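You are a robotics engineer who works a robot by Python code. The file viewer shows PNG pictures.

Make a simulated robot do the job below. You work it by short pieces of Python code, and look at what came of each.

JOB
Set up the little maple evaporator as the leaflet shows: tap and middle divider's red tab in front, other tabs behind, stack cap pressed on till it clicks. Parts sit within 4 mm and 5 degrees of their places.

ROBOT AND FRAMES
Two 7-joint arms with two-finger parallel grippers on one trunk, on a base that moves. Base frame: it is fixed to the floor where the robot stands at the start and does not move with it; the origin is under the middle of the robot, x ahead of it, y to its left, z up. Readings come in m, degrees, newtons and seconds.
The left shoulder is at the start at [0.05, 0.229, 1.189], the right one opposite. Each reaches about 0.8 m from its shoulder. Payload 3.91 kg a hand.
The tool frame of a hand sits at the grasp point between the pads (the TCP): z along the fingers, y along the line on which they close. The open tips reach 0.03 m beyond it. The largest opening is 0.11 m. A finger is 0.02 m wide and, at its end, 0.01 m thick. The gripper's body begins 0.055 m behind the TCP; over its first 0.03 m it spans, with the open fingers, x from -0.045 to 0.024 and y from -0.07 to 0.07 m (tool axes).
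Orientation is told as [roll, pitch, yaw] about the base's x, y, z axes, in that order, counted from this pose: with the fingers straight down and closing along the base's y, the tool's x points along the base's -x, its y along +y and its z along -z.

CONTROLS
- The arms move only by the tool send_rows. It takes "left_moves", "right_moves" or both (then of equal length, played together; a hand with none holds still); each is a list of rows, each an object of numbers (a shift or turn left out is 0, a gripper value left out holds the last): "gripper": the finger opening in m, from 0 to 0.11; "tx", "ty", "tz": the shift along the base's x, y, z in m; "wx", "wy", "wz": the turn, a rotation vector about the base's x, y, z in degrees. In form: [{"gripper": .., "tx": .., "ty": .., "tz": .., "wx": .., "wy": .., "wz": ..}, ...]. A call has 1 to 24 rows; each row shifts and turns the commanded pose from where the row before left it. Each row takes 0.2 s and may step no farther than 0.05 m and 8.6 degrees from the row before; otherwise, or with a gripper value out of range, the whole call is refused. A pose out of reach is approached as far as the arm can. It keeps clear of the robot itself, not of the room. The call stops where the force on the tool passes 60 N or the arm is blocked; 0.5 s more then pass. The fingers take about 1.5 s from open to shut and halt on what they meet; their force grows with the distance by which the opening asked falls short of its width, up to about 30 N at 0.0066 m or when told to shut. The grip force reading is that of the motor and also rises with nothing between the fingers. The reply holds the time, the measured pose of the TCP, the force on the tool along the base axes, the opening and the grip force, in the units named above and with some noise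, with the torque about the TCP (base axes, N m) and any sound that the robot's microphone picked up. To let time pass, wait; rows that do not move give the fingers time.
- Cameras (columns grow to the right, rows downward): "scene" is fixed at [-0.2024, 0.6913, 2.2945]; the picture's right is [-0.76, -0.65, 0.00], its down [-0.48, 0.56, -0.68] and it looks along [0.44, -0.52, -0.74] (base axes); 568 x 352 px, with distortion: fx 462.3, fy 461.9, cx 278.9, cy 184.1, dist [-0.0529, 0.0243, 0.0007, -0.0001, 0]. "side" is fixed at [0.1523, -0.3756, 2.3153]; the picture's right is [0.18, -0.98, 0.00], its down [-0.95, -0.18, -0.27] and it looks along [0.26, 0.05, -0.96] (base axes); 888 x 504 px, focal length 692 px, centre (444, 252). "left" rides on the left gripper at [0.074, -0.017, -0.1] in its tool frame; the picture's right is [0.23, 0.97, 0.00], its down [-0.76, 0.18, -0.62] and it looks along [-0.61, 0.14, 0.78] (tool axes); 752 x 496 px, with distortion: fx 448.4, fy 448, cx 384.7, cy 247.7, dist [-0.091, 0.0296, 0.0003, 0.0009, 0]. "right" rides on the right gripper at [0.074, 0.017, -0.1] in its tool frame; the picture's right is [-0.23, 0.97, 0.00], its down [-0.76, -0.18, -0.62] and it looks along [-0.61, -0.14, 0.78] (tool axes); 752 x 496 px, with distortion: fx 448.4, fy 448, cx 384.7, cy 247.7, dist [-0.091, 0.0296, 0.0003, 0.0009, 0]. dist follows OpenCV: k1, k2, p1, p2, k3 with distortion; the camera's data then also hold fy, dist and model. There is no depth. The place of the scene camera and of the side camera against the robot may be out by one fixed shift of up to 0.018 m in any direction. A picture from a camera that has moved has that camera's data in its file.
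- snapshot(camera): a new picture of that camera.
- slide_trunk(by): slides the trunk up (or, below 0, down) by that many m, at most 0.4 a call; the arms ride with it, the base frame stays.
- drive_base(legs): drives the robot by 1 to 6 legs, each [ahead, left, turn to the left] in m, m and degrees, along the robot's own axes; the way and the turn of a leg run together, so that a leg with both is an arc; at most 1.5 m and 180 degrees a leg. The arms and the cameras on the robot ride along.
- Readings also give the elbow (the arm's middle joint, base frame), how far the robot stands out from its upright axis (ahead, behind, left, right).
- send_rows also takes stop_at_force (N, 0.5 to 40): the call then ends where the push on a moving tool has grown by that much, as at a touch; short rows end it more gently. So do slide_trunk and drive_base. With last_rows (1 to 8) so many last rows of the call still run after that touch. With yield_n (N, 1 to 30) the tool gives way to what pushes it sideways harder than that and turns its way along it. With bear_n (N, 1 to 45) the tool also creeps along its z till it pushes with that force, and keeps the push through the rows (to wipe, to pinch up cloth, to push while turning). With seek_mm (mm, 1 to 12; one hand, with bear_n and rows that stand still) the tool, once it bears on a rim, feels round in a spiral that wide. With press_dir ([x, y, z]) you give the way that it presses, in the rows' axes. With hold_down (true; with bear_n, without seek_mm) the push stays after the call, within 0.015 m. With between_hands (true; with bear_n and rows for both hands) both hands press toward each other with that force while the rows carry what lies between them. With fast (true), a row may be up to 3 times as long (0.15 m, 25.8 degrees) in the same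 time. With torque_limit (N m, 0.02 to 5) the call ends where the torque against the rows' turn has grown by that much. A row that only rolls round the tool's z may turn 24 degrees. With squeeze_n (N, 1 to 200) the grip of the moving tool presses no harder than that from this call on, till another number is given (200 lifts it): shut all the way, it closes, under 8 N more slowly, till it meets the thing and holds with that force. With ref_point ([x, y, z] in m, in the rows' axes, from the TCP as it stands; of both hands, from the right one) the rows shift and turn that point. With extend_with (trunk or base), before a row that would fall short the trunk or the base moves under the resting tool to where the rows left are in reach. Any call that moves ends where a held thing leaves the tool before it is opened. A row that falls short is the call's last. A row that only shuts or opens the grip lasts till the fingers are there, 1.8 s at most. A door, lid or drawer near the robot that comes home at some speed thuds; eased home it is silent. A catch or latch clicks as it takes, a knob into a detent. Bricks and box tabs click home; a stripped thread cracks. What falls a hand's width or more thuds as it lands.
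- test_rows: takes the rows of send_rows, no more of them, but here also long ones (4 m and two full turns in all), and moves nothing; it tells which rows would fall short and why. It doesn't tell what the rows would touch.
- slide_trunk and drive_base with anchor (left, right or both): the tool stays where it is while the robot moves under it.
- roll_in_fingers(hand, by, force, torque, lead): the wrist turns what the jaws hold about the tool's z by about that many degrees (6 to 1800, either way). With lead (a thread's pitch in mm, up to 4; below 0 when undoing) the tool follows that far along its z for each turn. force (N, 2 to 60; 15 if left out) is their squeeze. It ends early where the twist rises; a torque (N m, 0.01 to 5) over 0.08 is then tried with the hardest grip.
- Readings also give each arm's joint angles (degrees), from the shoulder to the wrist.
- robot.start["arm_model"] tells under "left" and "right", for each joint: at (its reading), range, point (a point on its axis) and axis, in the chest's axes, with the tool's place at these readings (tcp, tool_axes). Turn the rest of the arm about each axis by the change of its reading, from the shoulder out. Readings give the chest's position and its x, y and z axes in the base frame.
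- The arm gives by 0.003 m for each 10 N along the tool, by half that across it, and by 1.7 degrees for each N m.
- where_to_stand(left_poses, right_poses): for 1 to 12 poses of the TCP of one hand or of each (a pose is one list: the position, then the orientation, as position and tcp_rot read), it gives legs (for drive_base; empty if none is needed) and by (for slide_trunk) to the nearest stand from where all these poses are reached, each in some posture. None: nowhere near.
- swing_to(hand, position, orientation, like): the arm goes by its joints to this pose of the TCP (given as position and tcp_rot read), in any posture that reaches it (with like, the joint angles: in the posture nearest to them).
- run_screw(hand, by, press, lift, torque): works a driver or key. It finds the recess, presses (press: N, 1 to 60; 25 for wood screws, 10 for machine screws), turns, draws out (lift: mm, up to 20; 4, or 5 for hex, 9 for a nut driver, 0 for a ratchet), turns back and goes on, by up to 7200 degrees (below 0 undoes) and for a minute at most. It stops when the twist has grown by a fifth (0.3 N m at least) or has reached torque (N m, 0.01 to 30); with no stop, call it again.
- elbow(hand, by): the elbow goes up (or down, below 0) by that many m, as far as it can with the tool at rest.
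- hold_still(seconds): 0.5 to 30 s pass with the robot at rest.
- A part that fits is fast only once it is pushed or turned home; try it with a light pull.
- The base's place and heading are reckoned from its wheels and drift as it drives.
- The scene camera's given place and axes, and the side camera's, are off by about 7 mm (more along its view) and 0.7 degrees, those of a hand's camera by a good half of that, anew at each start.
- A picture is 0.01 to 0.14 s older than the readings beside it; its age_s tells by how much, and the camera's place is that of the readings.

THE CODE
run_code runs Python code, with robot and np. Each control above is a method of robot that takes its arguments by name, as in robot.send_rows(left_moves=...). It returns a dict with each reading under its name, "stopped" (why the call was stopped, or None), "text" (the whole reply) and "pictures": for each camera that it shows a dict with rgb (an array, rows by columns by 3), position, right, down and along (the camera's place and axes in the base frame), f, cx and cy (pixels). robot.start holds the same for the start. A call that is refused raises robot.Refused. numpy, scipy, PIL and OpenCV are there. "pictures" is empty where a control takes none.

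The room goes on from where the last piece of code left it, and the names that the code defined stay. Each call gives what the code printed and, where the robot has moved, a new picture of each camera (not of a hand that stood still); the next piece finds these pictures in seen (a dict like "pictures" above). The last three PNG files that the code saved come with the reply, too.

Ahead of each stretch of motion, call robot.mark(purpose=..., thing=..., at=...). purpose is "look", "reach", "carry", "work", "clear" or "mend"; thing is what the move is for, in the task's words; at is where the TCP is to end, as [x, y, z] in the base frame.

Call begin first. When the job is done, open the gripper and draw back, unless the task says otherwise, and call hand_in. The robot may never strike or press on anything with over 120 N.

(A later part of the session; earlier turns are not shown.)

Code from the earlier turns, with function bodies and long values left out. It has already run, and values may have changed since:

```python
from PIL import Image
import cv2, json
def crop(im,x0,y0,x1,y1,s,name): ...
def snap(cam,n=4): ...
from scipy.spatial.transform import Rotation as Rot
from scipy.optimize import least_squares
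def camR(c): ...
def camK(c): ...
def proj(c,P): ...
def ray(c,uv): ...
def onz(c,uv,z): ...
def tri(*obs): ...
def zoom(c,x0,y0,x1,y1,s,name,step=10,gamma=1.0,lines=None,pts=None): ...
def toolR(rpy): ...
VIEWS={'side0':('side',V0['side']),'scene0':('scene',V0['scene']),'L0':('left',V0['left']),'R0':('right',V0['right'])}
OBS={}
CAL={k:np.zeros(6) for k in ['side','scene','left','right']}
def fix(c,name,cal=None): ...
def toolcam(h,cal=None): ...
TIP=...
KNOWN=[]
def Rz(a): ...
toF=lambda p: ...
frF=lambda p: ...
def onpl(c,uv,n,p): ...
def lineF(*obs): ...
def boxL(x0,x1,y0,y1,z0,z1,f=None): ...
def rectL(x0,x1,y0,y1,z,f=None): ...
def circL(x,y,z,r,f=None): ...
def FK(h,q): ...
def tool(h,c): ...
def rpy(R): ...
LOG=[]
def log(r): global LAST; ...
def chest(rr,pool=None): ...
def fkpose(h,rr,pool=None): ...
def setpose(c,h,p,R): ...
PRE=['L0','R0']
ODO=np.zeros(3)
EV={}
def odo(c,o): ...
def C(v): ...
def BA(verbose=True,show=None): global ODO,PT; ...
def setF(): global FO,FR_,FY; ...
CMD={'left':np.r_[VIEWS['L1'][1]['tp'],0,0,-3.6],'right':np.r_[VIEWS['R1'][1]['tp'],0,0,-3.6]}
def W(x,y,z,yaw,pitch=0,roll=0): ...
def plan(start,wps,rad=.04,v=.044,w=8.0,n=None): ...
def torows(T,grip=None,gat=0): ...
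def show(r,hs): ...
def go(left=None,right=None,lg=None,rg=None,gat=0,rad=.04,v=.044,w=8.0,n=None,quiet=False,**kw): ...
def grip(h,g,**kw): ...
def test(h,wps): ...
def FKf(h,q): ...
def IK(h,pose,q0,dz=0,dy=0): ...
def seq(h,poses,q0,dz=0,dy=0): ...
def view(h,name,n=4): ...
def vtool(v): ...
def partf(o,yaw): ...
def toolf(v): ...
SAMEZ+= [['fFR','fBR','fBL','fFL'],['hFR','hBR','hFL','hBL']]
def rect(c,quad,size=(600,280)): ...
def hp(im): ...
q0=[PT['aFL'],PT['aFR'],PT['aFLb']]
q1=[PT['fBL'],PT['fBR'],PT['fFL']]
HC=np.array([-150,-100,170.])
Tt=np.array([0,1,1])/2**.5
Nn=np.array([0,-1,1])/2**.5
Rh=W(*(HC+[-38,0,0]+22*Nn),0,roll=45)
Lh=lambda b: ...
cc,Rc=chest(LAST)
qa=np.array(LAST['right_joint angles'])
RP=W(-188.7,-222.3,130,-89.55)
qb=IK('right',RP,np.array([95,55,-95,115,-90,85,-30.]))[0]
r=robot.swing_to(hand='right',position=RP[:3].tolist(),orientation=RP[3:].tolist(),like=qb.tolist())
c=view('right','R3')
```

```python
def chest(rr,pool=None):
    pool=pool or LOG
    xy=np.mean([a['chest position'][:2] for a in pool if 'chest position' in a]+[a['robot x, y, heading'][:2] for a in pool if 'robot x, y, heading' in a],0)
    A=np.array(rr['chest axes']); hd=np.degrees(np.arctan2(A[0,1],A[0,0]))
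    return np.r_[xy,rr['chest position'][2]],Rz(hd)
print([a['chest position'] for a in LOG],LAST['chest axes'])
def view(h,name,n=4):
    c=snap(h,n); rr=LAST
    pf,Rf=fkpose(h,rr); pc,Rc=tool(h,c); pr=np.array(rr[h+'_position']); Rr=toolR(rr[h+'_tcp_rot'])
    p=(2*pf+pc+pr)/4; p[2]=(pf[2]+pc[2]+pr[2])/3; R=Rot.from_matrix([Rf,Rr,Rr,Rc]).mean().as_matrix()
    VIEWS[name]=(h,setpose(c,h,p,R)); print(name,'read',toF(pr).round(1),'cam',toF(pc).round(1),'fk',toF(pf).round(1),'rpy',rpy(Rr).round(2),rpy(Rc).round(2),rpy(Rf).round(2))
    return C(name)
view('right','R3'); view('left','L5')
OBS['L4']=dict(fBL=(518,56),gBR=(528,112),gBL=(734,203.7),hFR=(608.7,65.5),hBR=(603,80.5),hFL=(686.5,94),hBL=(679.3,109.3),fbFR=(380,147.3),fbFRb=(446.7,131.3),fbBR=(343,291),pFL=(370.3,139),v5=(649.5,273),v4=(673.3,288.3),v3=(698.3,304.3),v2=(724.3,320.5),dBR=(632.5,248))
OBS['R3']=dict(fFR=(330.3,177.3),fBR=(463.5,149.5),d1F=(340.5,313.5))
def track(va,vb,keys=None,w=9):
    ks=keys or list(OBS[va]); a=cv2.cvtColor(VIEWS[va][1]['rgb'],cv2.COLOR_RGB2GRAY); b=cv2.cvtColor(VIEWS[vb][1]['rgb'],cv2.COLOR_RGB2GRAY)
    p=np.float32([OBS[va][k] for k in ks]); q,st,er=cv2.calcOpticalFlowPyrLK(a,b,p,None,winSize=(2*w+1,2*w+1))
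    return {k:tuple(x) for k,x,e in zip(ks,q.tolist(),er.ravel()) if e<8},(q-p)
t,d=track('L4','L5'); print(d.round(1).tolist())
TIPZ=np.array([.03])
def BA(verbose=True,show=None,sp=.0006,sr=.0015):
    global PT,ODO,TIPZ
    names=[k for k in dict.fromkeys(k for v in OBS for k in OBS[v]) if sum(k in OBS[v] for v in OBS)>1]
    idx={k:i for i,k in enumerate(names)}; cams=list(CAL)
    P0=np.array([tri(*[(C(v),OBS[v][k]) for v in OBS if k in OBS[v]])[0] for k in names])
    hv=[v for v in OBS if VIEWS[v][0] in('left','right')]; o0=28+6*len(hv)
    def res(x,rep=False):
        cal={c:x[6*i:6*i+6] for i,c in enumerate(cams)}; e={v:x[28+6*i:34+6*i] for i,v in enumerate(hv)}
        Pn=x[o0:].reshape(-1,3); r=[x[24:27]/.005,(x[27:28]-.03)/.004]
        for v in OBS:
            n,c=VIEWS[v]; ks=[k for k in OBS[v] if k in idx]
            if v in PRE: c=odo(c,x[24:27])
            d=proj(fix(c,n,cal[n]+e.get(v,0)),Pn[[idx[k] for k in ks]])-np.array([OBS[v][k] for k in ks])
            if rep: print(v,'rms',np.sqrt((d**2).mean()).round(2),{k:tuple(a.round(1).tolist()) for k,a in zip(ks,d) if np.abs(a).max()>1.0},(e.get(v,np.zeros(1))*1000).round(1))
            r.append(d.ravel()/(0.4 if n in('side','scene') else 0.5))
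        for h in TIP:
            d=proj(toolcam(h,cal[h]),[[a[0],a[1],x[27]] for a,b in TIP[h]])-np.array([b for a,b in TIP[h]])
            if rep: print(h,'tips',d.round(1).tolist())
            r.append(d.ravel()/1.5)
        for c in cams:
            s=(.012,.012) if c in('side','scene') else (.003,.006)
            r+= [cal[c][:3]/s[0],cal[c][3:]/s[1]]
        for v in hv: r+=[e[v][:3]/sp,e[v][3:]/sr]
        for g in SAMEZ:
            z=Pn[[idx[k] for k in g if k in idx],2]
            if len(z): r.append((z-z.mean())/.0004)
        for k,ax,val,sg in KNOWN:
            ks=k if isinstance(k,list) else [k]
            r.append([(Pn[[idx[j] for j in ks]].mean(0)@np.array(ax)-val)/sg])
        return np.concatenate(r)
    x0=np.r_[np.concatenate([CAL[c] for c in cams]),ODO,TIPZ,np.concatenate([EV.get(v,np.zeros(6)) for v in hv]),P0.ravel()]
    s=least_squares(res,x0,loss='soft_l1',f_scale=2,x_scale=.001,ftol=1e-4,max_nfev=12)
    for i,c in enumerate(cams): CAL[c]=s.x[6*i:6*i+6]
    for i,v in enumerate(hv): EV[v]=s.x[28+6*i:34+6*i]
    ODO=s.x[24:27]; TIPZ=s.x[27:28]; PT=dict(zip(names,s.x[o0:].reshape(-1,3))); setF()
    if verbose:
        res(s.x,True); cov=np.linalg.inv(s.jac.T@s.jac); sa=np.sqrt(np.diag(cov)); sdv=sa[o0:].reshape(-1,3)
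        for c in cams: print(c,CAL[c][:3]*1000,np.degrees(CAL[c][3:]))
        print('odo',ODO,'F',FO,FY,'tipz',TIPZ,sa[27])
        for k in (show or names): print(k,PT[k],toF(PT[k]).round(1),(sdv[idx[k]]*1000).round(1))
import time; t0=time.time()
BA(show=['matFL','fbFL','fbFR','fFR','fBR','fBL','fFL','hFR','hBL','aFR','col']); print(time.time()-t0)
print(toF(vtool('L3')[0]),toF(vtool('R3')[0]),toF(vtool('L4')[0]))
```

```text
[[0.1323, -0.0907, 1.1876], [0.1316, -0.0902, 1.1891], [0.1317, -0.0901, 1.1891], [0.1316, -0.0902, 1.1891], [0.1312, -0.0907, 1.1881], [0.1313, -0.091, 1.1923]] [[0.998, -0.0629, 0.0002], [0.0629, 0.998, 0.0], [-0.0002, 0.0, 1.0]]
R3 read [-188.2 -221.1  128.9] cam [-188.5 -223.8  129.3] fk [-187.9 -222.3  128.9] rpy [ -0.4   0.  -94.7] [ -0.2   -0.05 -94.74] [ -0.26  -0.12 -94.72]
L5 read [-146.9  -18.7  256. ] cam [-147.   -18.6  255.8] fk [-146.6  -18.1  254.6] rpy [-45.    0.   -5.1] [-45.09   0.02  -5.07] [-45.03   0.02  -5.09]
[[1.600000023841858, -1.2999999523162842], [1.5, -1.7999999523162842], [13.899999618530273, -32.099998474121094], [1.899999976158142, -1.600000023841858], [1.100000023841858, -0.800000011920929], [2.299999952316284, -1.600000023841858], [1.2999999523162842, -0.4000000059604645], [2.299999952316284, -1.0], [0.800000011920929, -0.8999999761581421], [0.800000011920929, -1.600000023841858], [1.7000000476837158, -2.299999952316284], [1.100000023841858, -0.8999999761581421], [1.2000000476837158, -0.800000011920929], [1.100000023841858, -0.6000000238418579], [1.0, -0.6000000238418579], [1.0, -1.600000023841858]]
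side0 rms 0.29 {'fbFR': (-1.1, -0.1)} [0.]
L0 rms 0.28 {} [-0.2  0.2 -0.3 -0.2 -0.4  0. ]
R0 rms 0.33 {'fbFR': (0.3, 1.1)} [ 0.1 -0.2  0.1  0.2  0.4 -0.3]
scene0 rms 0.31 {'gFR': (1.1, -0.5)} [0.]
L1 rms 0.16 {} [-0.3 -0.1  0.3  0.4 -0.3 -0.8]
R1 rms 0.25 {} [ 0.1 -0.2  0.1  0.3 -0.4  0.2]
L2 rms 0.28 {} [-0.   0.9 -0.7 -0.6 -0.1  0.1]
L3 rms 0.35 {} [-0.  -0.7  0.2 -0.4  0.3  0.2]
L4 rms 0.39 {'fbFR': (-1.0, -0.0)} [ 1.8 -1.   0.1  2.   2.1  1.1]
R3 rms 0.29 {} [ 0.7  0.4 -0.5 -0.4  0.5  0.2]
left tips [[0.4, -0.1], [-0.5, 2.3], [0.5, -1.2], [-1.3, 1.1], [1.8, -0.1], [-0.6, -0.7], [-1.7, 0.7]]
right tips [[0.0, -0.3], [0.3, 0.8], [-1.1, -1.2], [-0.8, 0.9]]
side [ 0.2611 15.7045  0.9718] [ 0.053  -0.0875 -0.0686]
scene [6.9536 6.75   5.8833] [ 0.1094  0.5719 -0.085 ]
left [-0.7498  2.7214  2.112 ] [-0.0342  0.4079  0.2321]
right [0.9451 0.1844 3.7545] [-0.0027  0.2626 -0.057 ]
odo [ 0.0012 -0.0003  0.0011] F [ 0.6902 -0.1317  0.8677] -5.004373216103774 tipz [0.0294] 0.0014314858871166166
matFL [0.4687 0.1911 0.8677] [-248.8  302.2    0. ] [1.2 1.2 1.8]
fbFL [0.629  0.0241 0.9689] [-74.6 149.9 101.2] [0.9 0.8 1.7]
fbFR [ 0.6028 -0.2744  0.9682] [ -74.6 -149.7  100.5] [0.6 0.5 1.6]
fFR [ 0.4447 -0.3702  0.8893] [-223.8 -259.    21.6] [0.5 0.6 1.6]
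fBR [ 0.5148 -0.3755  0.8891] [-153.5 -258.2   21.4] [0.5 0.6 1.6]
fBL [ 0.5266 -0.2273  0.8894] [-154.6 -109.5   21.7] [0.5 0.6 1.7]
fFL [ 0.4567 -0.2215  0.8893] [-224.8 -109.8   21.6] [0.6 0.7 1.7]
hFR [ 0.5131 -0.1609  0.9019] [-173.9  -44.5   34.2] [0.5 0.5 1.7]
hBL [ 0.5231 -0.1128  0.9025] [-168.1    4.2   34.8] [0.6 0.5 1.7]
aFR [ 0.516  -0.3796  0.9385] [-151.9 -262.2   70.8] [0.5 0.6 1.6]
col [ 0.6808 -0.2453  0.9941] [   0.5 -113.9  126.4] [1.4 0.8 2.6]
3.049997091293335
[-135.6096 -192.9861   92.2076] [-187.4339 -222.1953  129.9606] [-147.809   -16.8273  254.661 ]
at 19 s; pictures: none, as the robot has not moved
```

```python
BA(show=['matFL','fbFL','fbFR','fFR','fBR','fBL','fFL','hFR','hBL','aFR','col'],sp=.0012,sr=.002)
print(toF(vtool('L3')[0]),toF(vtool('R3')[0]),toF(vtool('L4')[0]))
fc=toF(np.mean([PT[k] for k in('fFR','fBR','fBL','fFL')],0)); print(fc)
CMD['right'][:3]=vtool('R3')[0]
G=W(fc[0]+.3,fc[1]-38,32.5,-89.55)
Rh=np.r_[Rh[:3],-45,0,FY-180]
print(toolR(Rh[3:])[:,2])
test('right',[G,W(fc[0],fc[1]-38,100,-89.55),Rh])
robot.mark(purpose='mend',thing='first fire brick, tipped flat',at=G[:3].tolist())
r=go(right=[G],rg=.086,v=.035)
c=view('right','R4')
zoom(c,150,0,600,330,3.5,'a.png',gamma=0.8,pts=np.array([PT[k] for k in('fFR','fBR','fBL','fFL','d1F','tap')]))
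```

```text
side0 rms 0.29 {'fbFR': (-1.1, -0.1)} [0.]
L0 rms 0.26 {} [-0.1  0.5 -0.8  0.1 -0.6  0. ]
R0 rms 0.29 {} [ 0.1 -0.1  0.2  0.   0.5 -0.4]
scene0 rms 0.32 {'gFR': (1.1, -0.5)} [0.]
L1 rms 0.15 {} [-0.3 -0.3  0.4  0.4 -0.4 -0.6]
R1 rms 0.22 {} [-0.1 -0.1 -0.2  0.3 -0.3 -0.3]
L2 rms 0.19 {} [-0.   0.9 -1.1 -0.1 -0.2 -0.2]
L3 rms 0.29 {} [ 0.1 -1.3  0.5 -1.7  0.6  0.3]
L4 rms 0.31 {} [ 0.9 -1.2  0.4  2.3  2.4  0.8]
R3 rms 0.17 {} [ 1.2  0.3 -0.9 -0.1  0.6  0.6]
left tips [[0.3, -0.6], [-0.7, 1.9], [0.8, -1.0], [-1.2, 1.3], [2.0, -0.4], [-0.3, -0.6], [-1.6, 0.8]]
right tips [[0.4, -0.6], [0.5, 0.6], [-0.7, -0.9], [-0.5, 1.1]]
side [ 2.0541 14.5346 -3.4799] [ 0.018  -0.1473 -0.1657]
scene [8.0148 5.3846 0.7457] [ 0.0913  0.5348 -0.1918]
left [-1.1366  3.8376  0.9536] [-0.0222  0.5464  0.1624]
right [0.9069 1.2627 2.3453] [-0.015   0.249  -0.1336]
odo [ 0.0004 -0.0004  0.0013] F [ 0.6909 -0.1311  0.8691] -4.945958833847052 tipz [0.0276] 0.0015223302426894073
matFL [0.4674 0.1919 0.8691] [-250.4  302.5    0. ] [1.4 1.5 2. ]
fbFL [0.6293 0.0252 0.9687] [-74.8 150.4  99.6] [1.1 1.1 1.8]
fbFR [ 0.6034 -0.2745  0.9684] [ -74.8 -150.4   99.4] [0.8 0.7 1.7]
fFR [ 0.4448 -0.3706  0.89  ] [-224.5 -259.8   20.9] [0.7 0.8 1.8]
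fBR [ 0.5152 -0.3758  0.8898] [-153.9 -259.    20.7] [0.7 0.8 1.8]
fBL [ 0.5266 -0.2272  0.8902] [-155.4 -109.9   21.1] [0.7 0.8 1.8]
fFL [ 0.4565 -0.2216  0.8899] [-225.7 -110.4   20.9] [0.8 0.9 1.8]
hFR [ 0.513  -0.1608  0.9025] [-174.7  -44.9   33.4] [0.7 0.7 1.8]
hBL [ 0.523  -0.1125  0.9031] [-168.9    4.    34. ] [0.8 0.8 1.8]
aFR [ 0.5161 -0.38    0.9397] [-152.7 -263.    70.7] [0.7 0.8 1.7]
col [ 0.6813 -0.245   0.9949] [   0.2 -114.3  125.8] [1.5 1.  2.7]
[-136.287  -193.2926   90.2379] [-187.7    -222.3725  128.7367] [-148.2911  -18.2242  253.517 ]
[-189.8766 -184.7614   20.8952]
[ 0.061   0.7045 -0.7071]
right every row is in reach 

right F [-190.2 -222.4   31.9] cmd [-189.6 -222.8   32.5] fk [-189.4 -222.1   32.3] rot [0.0, -0.2, -94.7] [  0.    0.  -94.5] 
  force [0.2, -1.6, 3.1] M [0.0, 0.13, 0.06] gap 0.0862 0.0 
  q [81.6, 58.1, -100.2, 122.2, -103.3, 78.0, -22.9] elbow [0.3281, -0.5849, 1.1615]
t 20.2 trunk [-0.409, 0.094] stopped None ["right joints allow a turn about the tool's z of: [200.0, -150.0]", 'stops so far: 1']
R4 read [-190.2 -222.4   31.9] cam [-189.7 -223.9   32.7] fk [-189.4 -222.1   32.3] rpy [ -0.   -0.2 -94.7] [  0.04  -0.13 -94.76] [  0.01  -0.16 -94.79]
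at 20 s; pictures: scene, right, side, a.png
```

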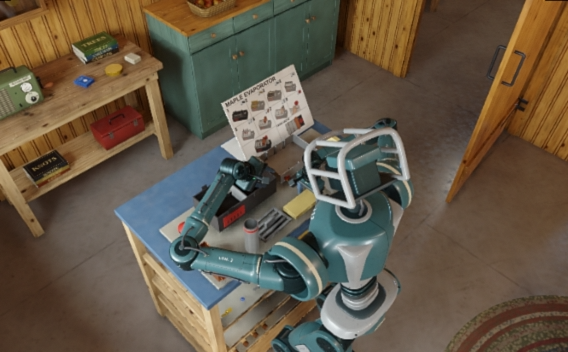

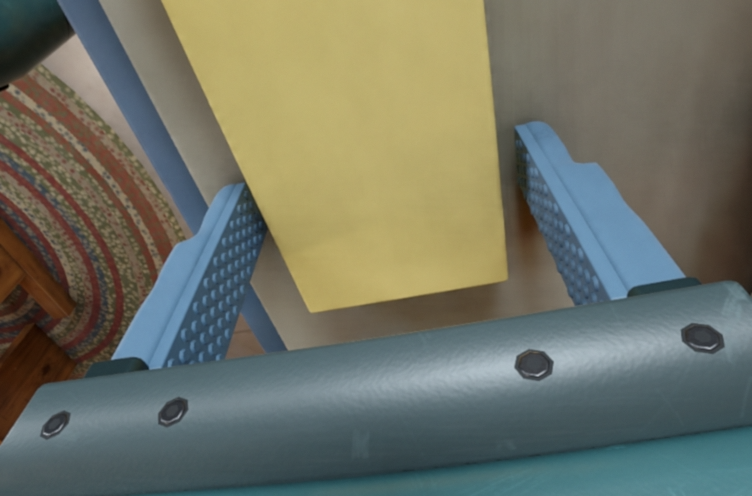

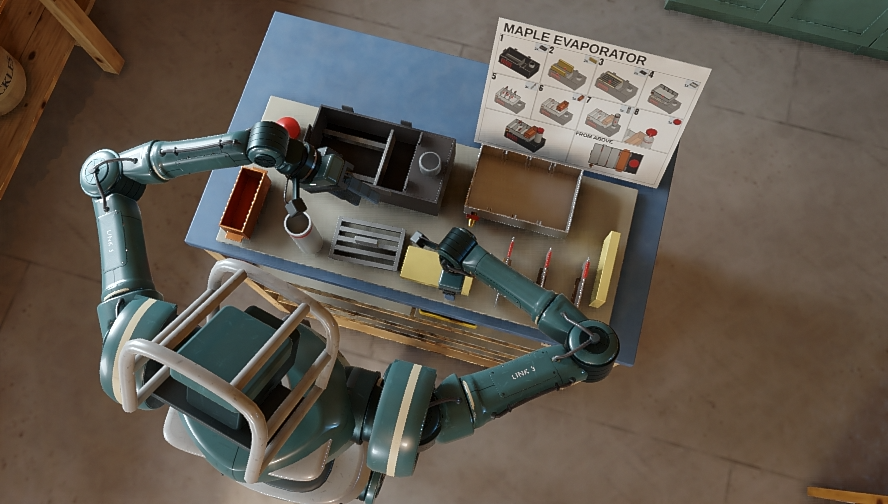

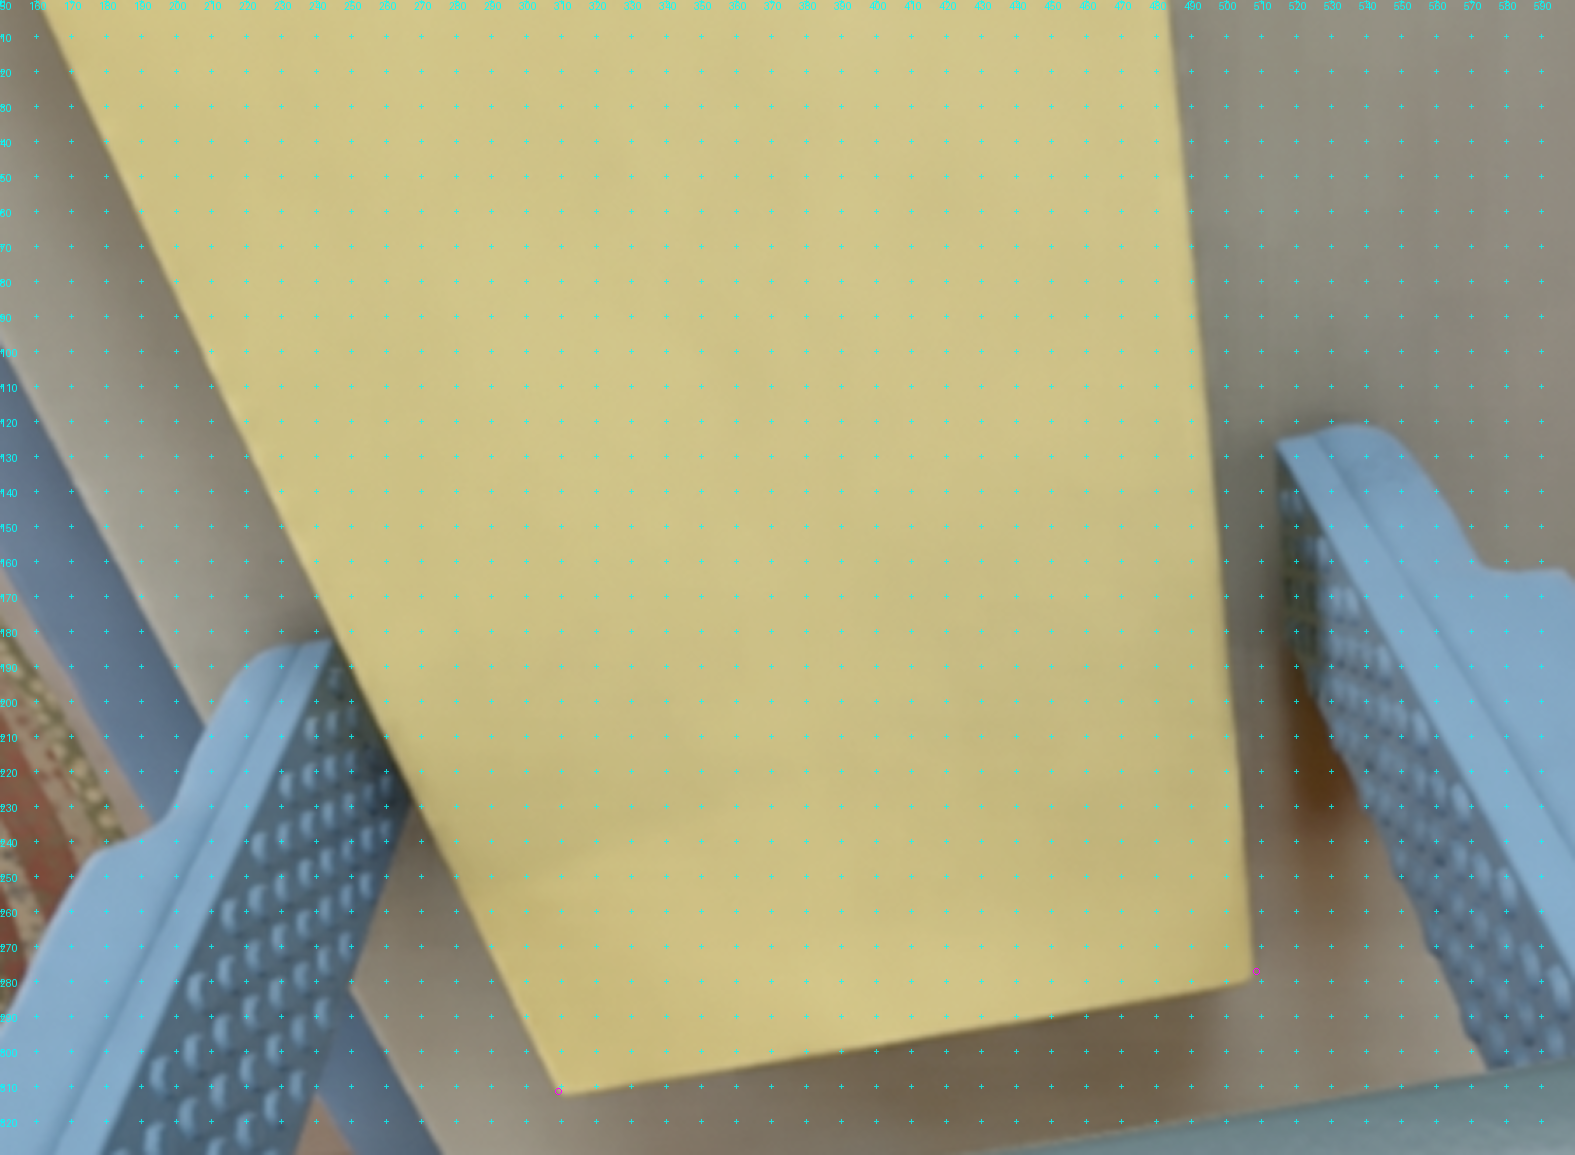

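```python
G2=CMD['right']+[0,0,.0015,0,0,0]
r=go(right=[G2],rg=.075,quiet=True)
r=robot.send_rows(right_moves=[{'gripper':.070},{'gripper':.066},{'gripper':.063},{},{}]); log(r); show(r,['right'])
c=view('right','R5')
zoom(c,150,0,600,330,3.5,'a.png',gamma=0.8,pts=np.array([PT[k] for k in('fFR','fBR','fBL','fFL','d1F','tap')]))
```

```text
right F [-189.9 -222.5   33.7] cmd [-189.6 -222.8   34. ] fk [-189.3 -222.2   33.4] rot [0.0, -0.2, -94.7] [  0.    0.  -94.5] 
  force [0.3, 0.0, -0.1] M [-0.01, 0.01, -0.04] gap 0.0696 29.6 
  q [81.7, 58.2, -100.1, 122.3, -103.2, 78.1, -22.9] elbow [0.3281, -0.5849, 1.1615]
t 22.4 trunk [-0.409, 0.094] stopped None ['left_mean force: [0.05, -0.11, 0.12]', 'right_mean force: [0.48, -0.19, 0.0]', "right joints allow a turn about the tool's z of: [200.0, -150.0]", 'stops so far: 1']
R5 read [-189.9 -222.5   33.7] cam [-190.1 -224.9   33.7] fk [-189.3 -222.2   33.4] rpy [ -0.   -0.2 -94.7] [  0.03  -0.25 -94.79] [  0.05  -0.14 -94.82]
at 22 s; pictures: scene, right, side, a.png
```

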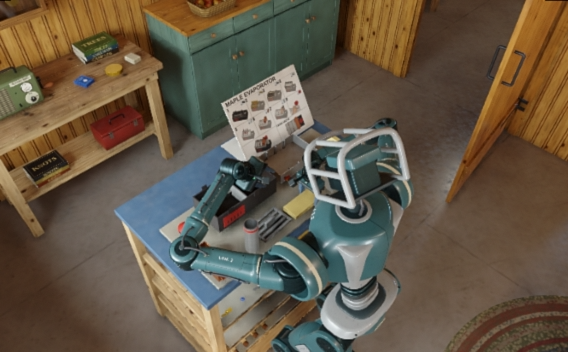

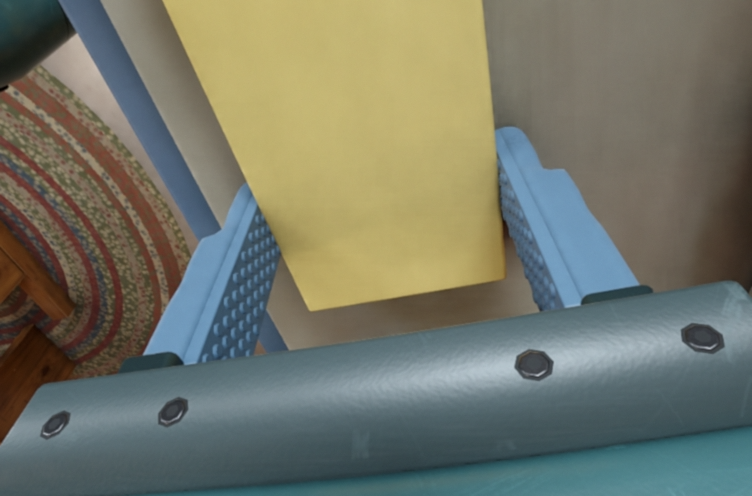

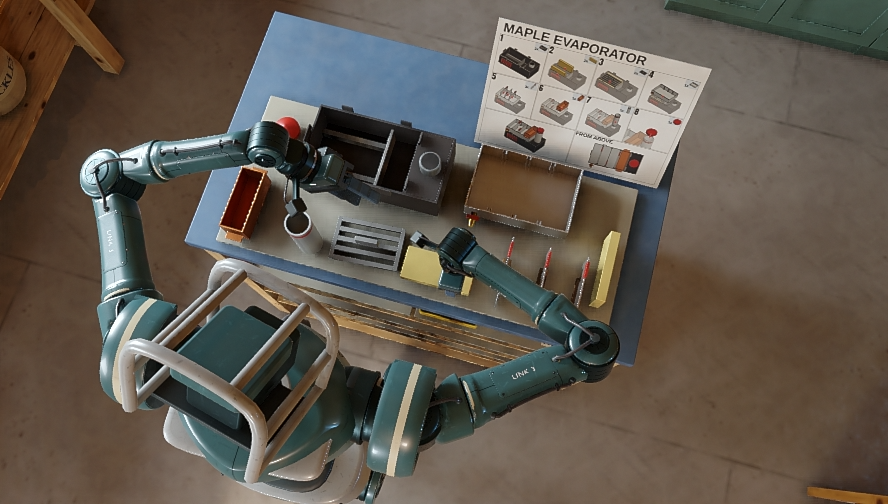

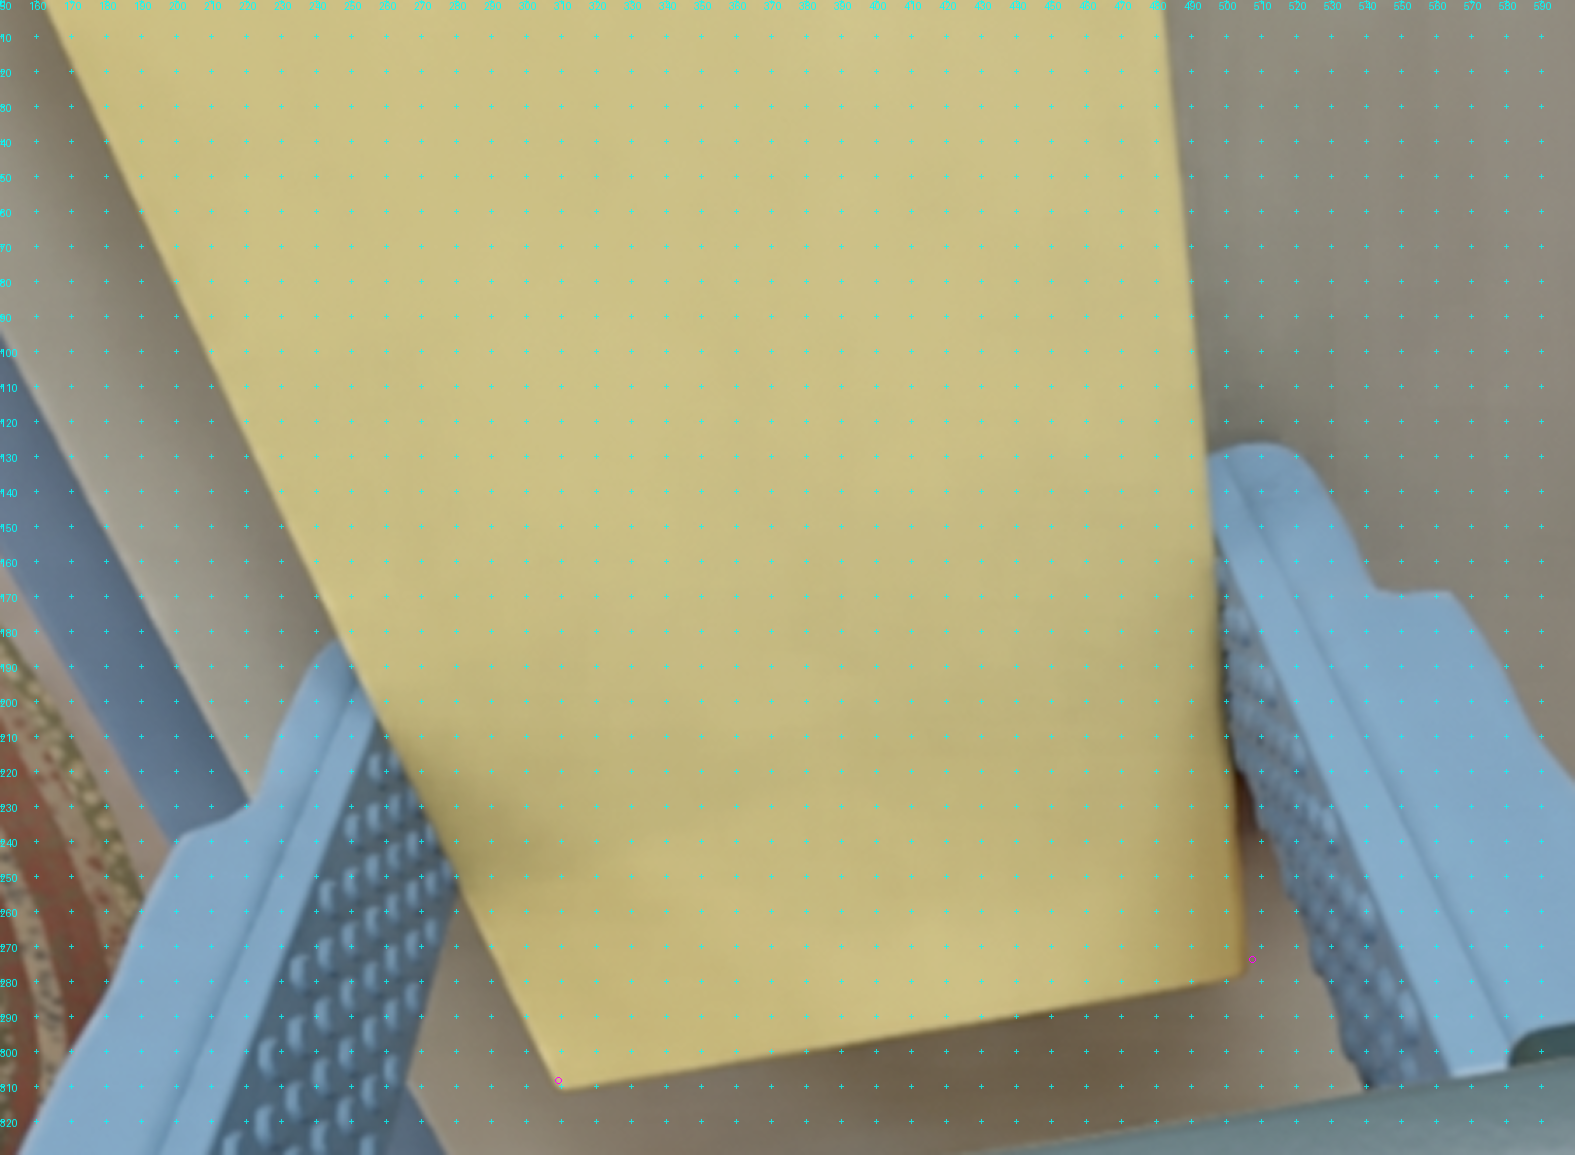

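```python
Rh=W(*(HC+[-38,0,0]+22*Nn),-180,roll=-45)
robot.mark(purpose='mend',thing='first fire brick, passed to the left hand',at=Rh[:3].tolist())
r=go(right=[CMD['right']+[0,0,.07,0,0,0],Rh],v=.035,w=7)
r=robot.hold_still(seconds=0.6); log(r); show(r,['right','left'])
c=view('right','R6'); cl=view('left','L6')
bk=boxL(-37,113,-35,35,11.5,31.8,toolf('R6'))
zoom(c,150,0,600,330,3,'a.png',gamma=0.8,lines=bk,step=20)
zoom(cl,150,0,600,330,3.5,'b.png',gamma=0.8,lines=bk)
```

```text
right F [-189.1 -114.4  185.8] cmd [-188.  -115.6  185.6] fk [-188.1 -114.3  185.4] rot [-45.0, -0.2, 175.0] [ -45.     0.  -184.9] 
  force [-0.2, -0.3, -3.8] M [0.0, 0.18, 0.03] gap 0.0696 29.8 
  q [85.3, 64.7, -84.7, 125.1, -66.1, 53.4, 53.7] elbow [0.2992, -0.6009, 1.1791]
t 26.4 trunk [-0.409, 0.094] stopped None ["right joints allow a turn about the tool's z of: [120.0, -230.0]", 'stops so far: 1']
right F [-188.9 -114.8  185.8] cmd [-188.  -115.6  185.6] fk [-187.6 -114.8  185.2] rot [-45.0, -0.2, 175.0] [ -45.     0.  -184.9] 
  force [-0.1, -0.4, -3.6] M [-0.04, 0.17, -0.02] gap 0.0696 30.1 
  q [85.3, 64.7, -84.7, 125.0, -66.1, 53.5, 53.6] elbow [0.2992, -0.6009, 1.1791]
left F [-147.1  -18.8  254.8] cmd [-145.9  -16.7  252.3] fk [-146.5  -17.6  253.7] rot [-45.0, 0.0, -5.1] [-45.    0.   -5.1] 
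  force [-0.2, 0.1, -0.3] M [-0.04, 0.0, -0.01] gap 0.0501 0.0 
  q [85.9, 34.0, -72.4, 108.4, 105.3, -62.6, 71.1] elbow [0.4703, 0.2767, 1.1755]
t 27.0 trunk [-0.409, 0.094] stopped None ['left_mean force: [0.31, 0.22, 0.07]', 'right_mean force: [0.18, -0.18, -3.56]', 'stops so far: 1']
R6 read [-188.9 -114.8  185.8] cam [-190.7 -115.9  185.1] fk [-187.6 -114.8  185.2] rpy [-45.   -0.2 175. ] [-44.96  -0.17 175.08] [-44.97  -0.15 175.09]
L6 read [-147.1  -18.8  254.8] cam [-147.4  -18.4  254.6] fk [-146.5  -17.6  253.7] rpy [-45.    0.   -5.1] [-45.13  -0.08  -5.18] [-44.99  -0.05  -5.06]
at 27 s; pictures: scene, right, side, a.png, b.png
```

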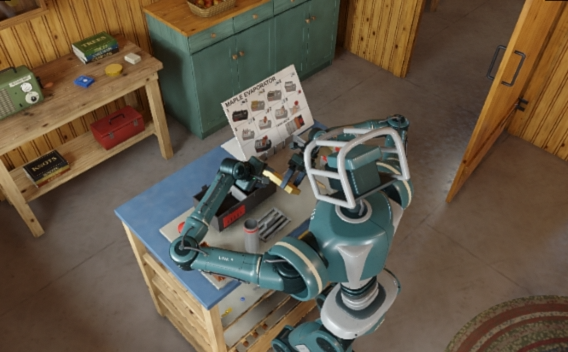

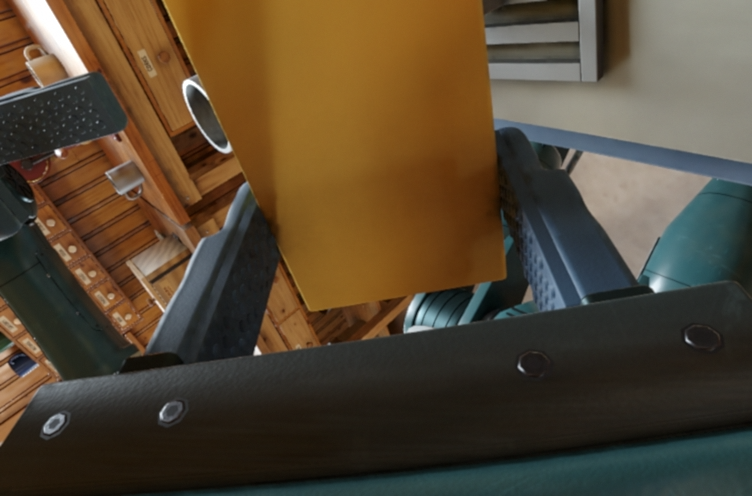

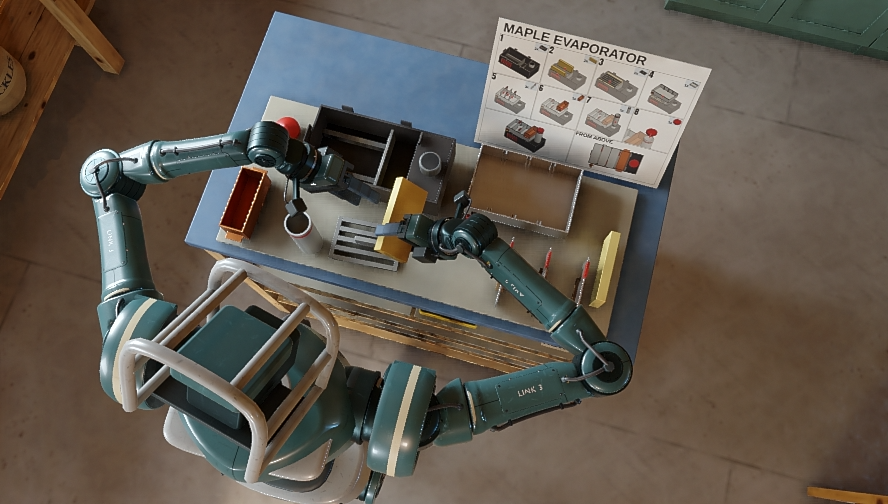

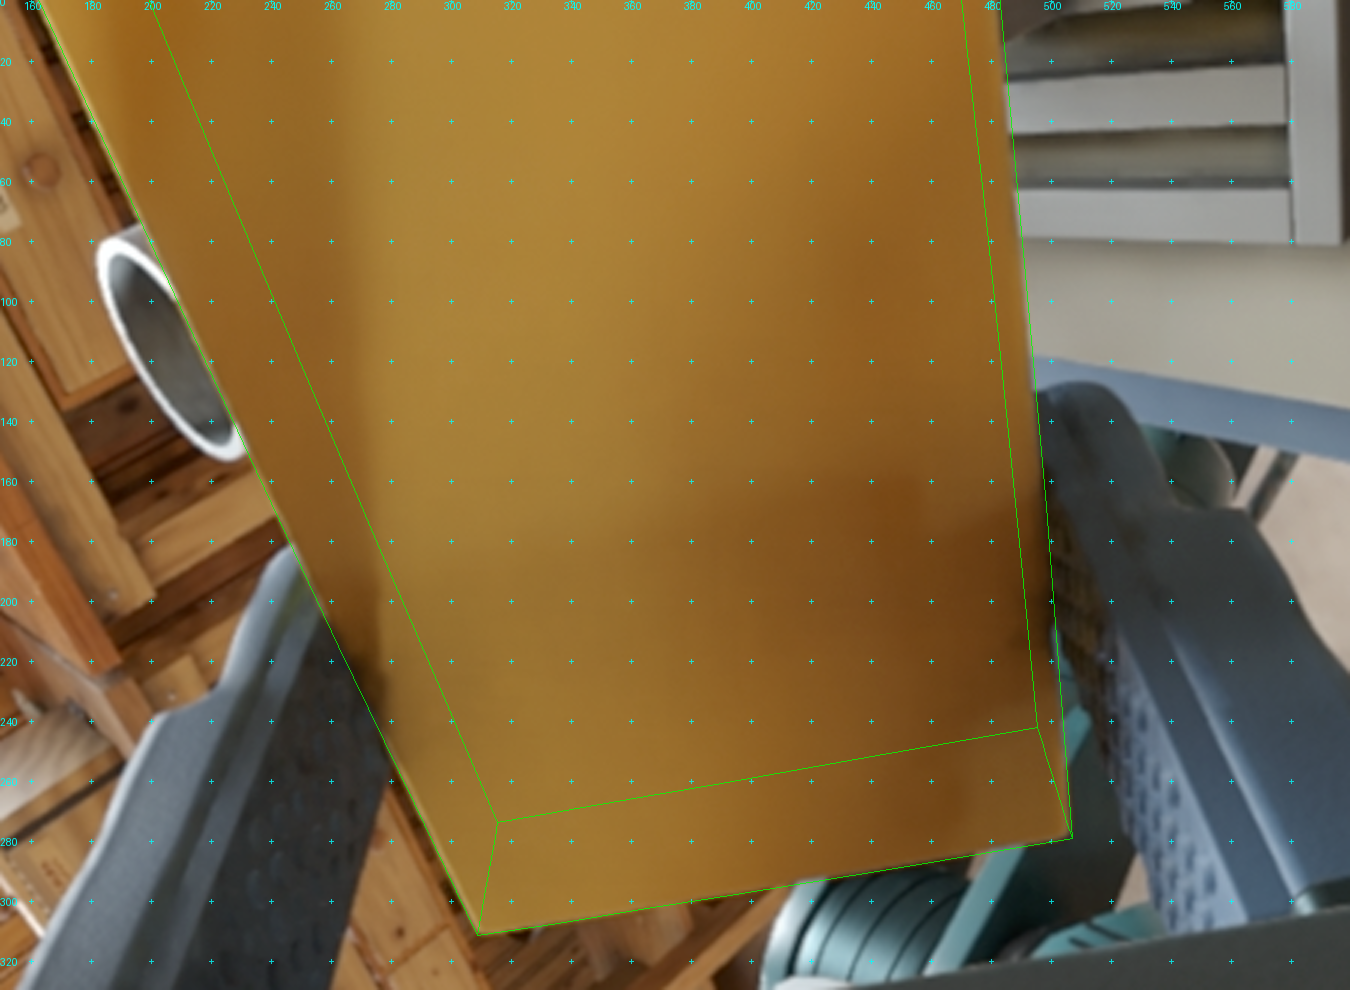

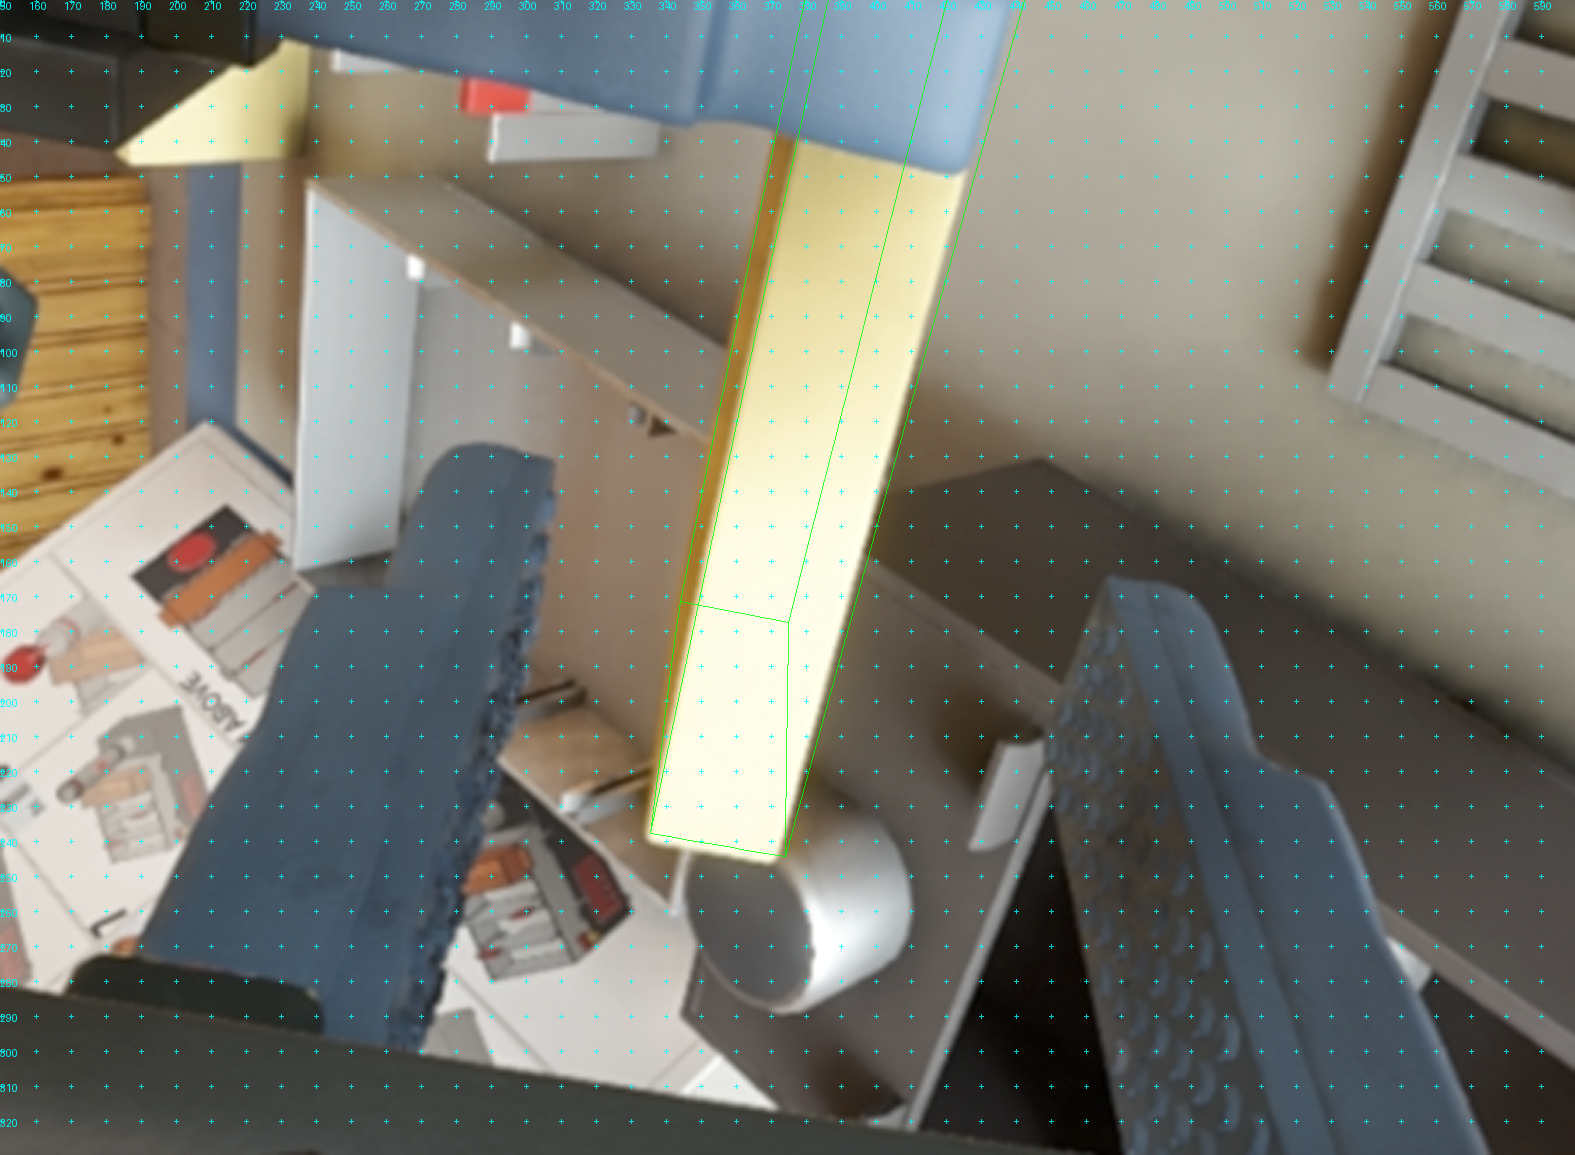

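```python
pl,Rl=vtool('L6'); top=toolf('R6')([38,-35,21.65]); print((top-pl)@Rl*1000)
tgt=top+Rl@np.array([-5.0,-0.8,-12.])/1000
CMD['left'][:3]=pl
G=CMD['left'].copy(); G[:3]=tgt; print(toF(tgt))
robot.mark(purpose='mend',thing='first fire brick, passed to the left hand',at=tgt.tolist())
r=go(left=[G],lg=.034,v=.03)
cl=view('left','L7'); c=view('right','R7')
bk=boxL(-37,113,-35,35,11.5,31.8,toolf('R7'))
zoom(c,0,0,450,330,3,'a.png',gamma=0.7,lines=bk+boxL(-10,10,-27,-17,-30,30,toolf('L7')),step=20)
zoom(cl,200,0,600,330,3,'b.png',gamma=0.8,lines=boxL(-70.5,79.5,-10,10,12,82,toolf('L7')))
```

```text
[ 3.6288  2.0093 82.4575]
[-145.6161  -67.1044  203.7342]
left F [-146.   -66.7  203. ] cmd [-145.6  -67.1  203.7] fk [-144.8  -66.3  202.9] rot [-45.0, 0.0, -5.1] [-45.    0.   -5.1] 
  force [-0.4, 1.0, -0.8] M [0.0, 0.02, -0.02] gap 0.0343 0.0 
  q [81.8, 26.5, -77.3, 105.4, 96.9, -56.9, 73.7] elbow [0.4856, 0.2383, 1.1534]
t 28.4 trunk [-0.409, 0.094] stopped None ["left joints allow a turn about the tool's z of: [240.0, -100.0]", 'stops so far: 1']
L7 read [-146.   -66.7  203. ] cam [-144.9  -66.7  203.9] fk [-144.8  -66.3  202.9] rpy [-45.    0.   -5.1] [-45.08  -0.1   -5.16] [-45.09   0.01  -5.1 ]
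R7 read [-189.  -114.7  185.8] cam [-190.7 -115.9  185.1] fk [-187.5 -114.8  185.2] rpy [-45.   -0.2 175.1] [-44.96  -0.17 175.11] [-44.97  -0.15 175.09]
at 28 s; pictures: scene, left, side, a.png, b.png
```

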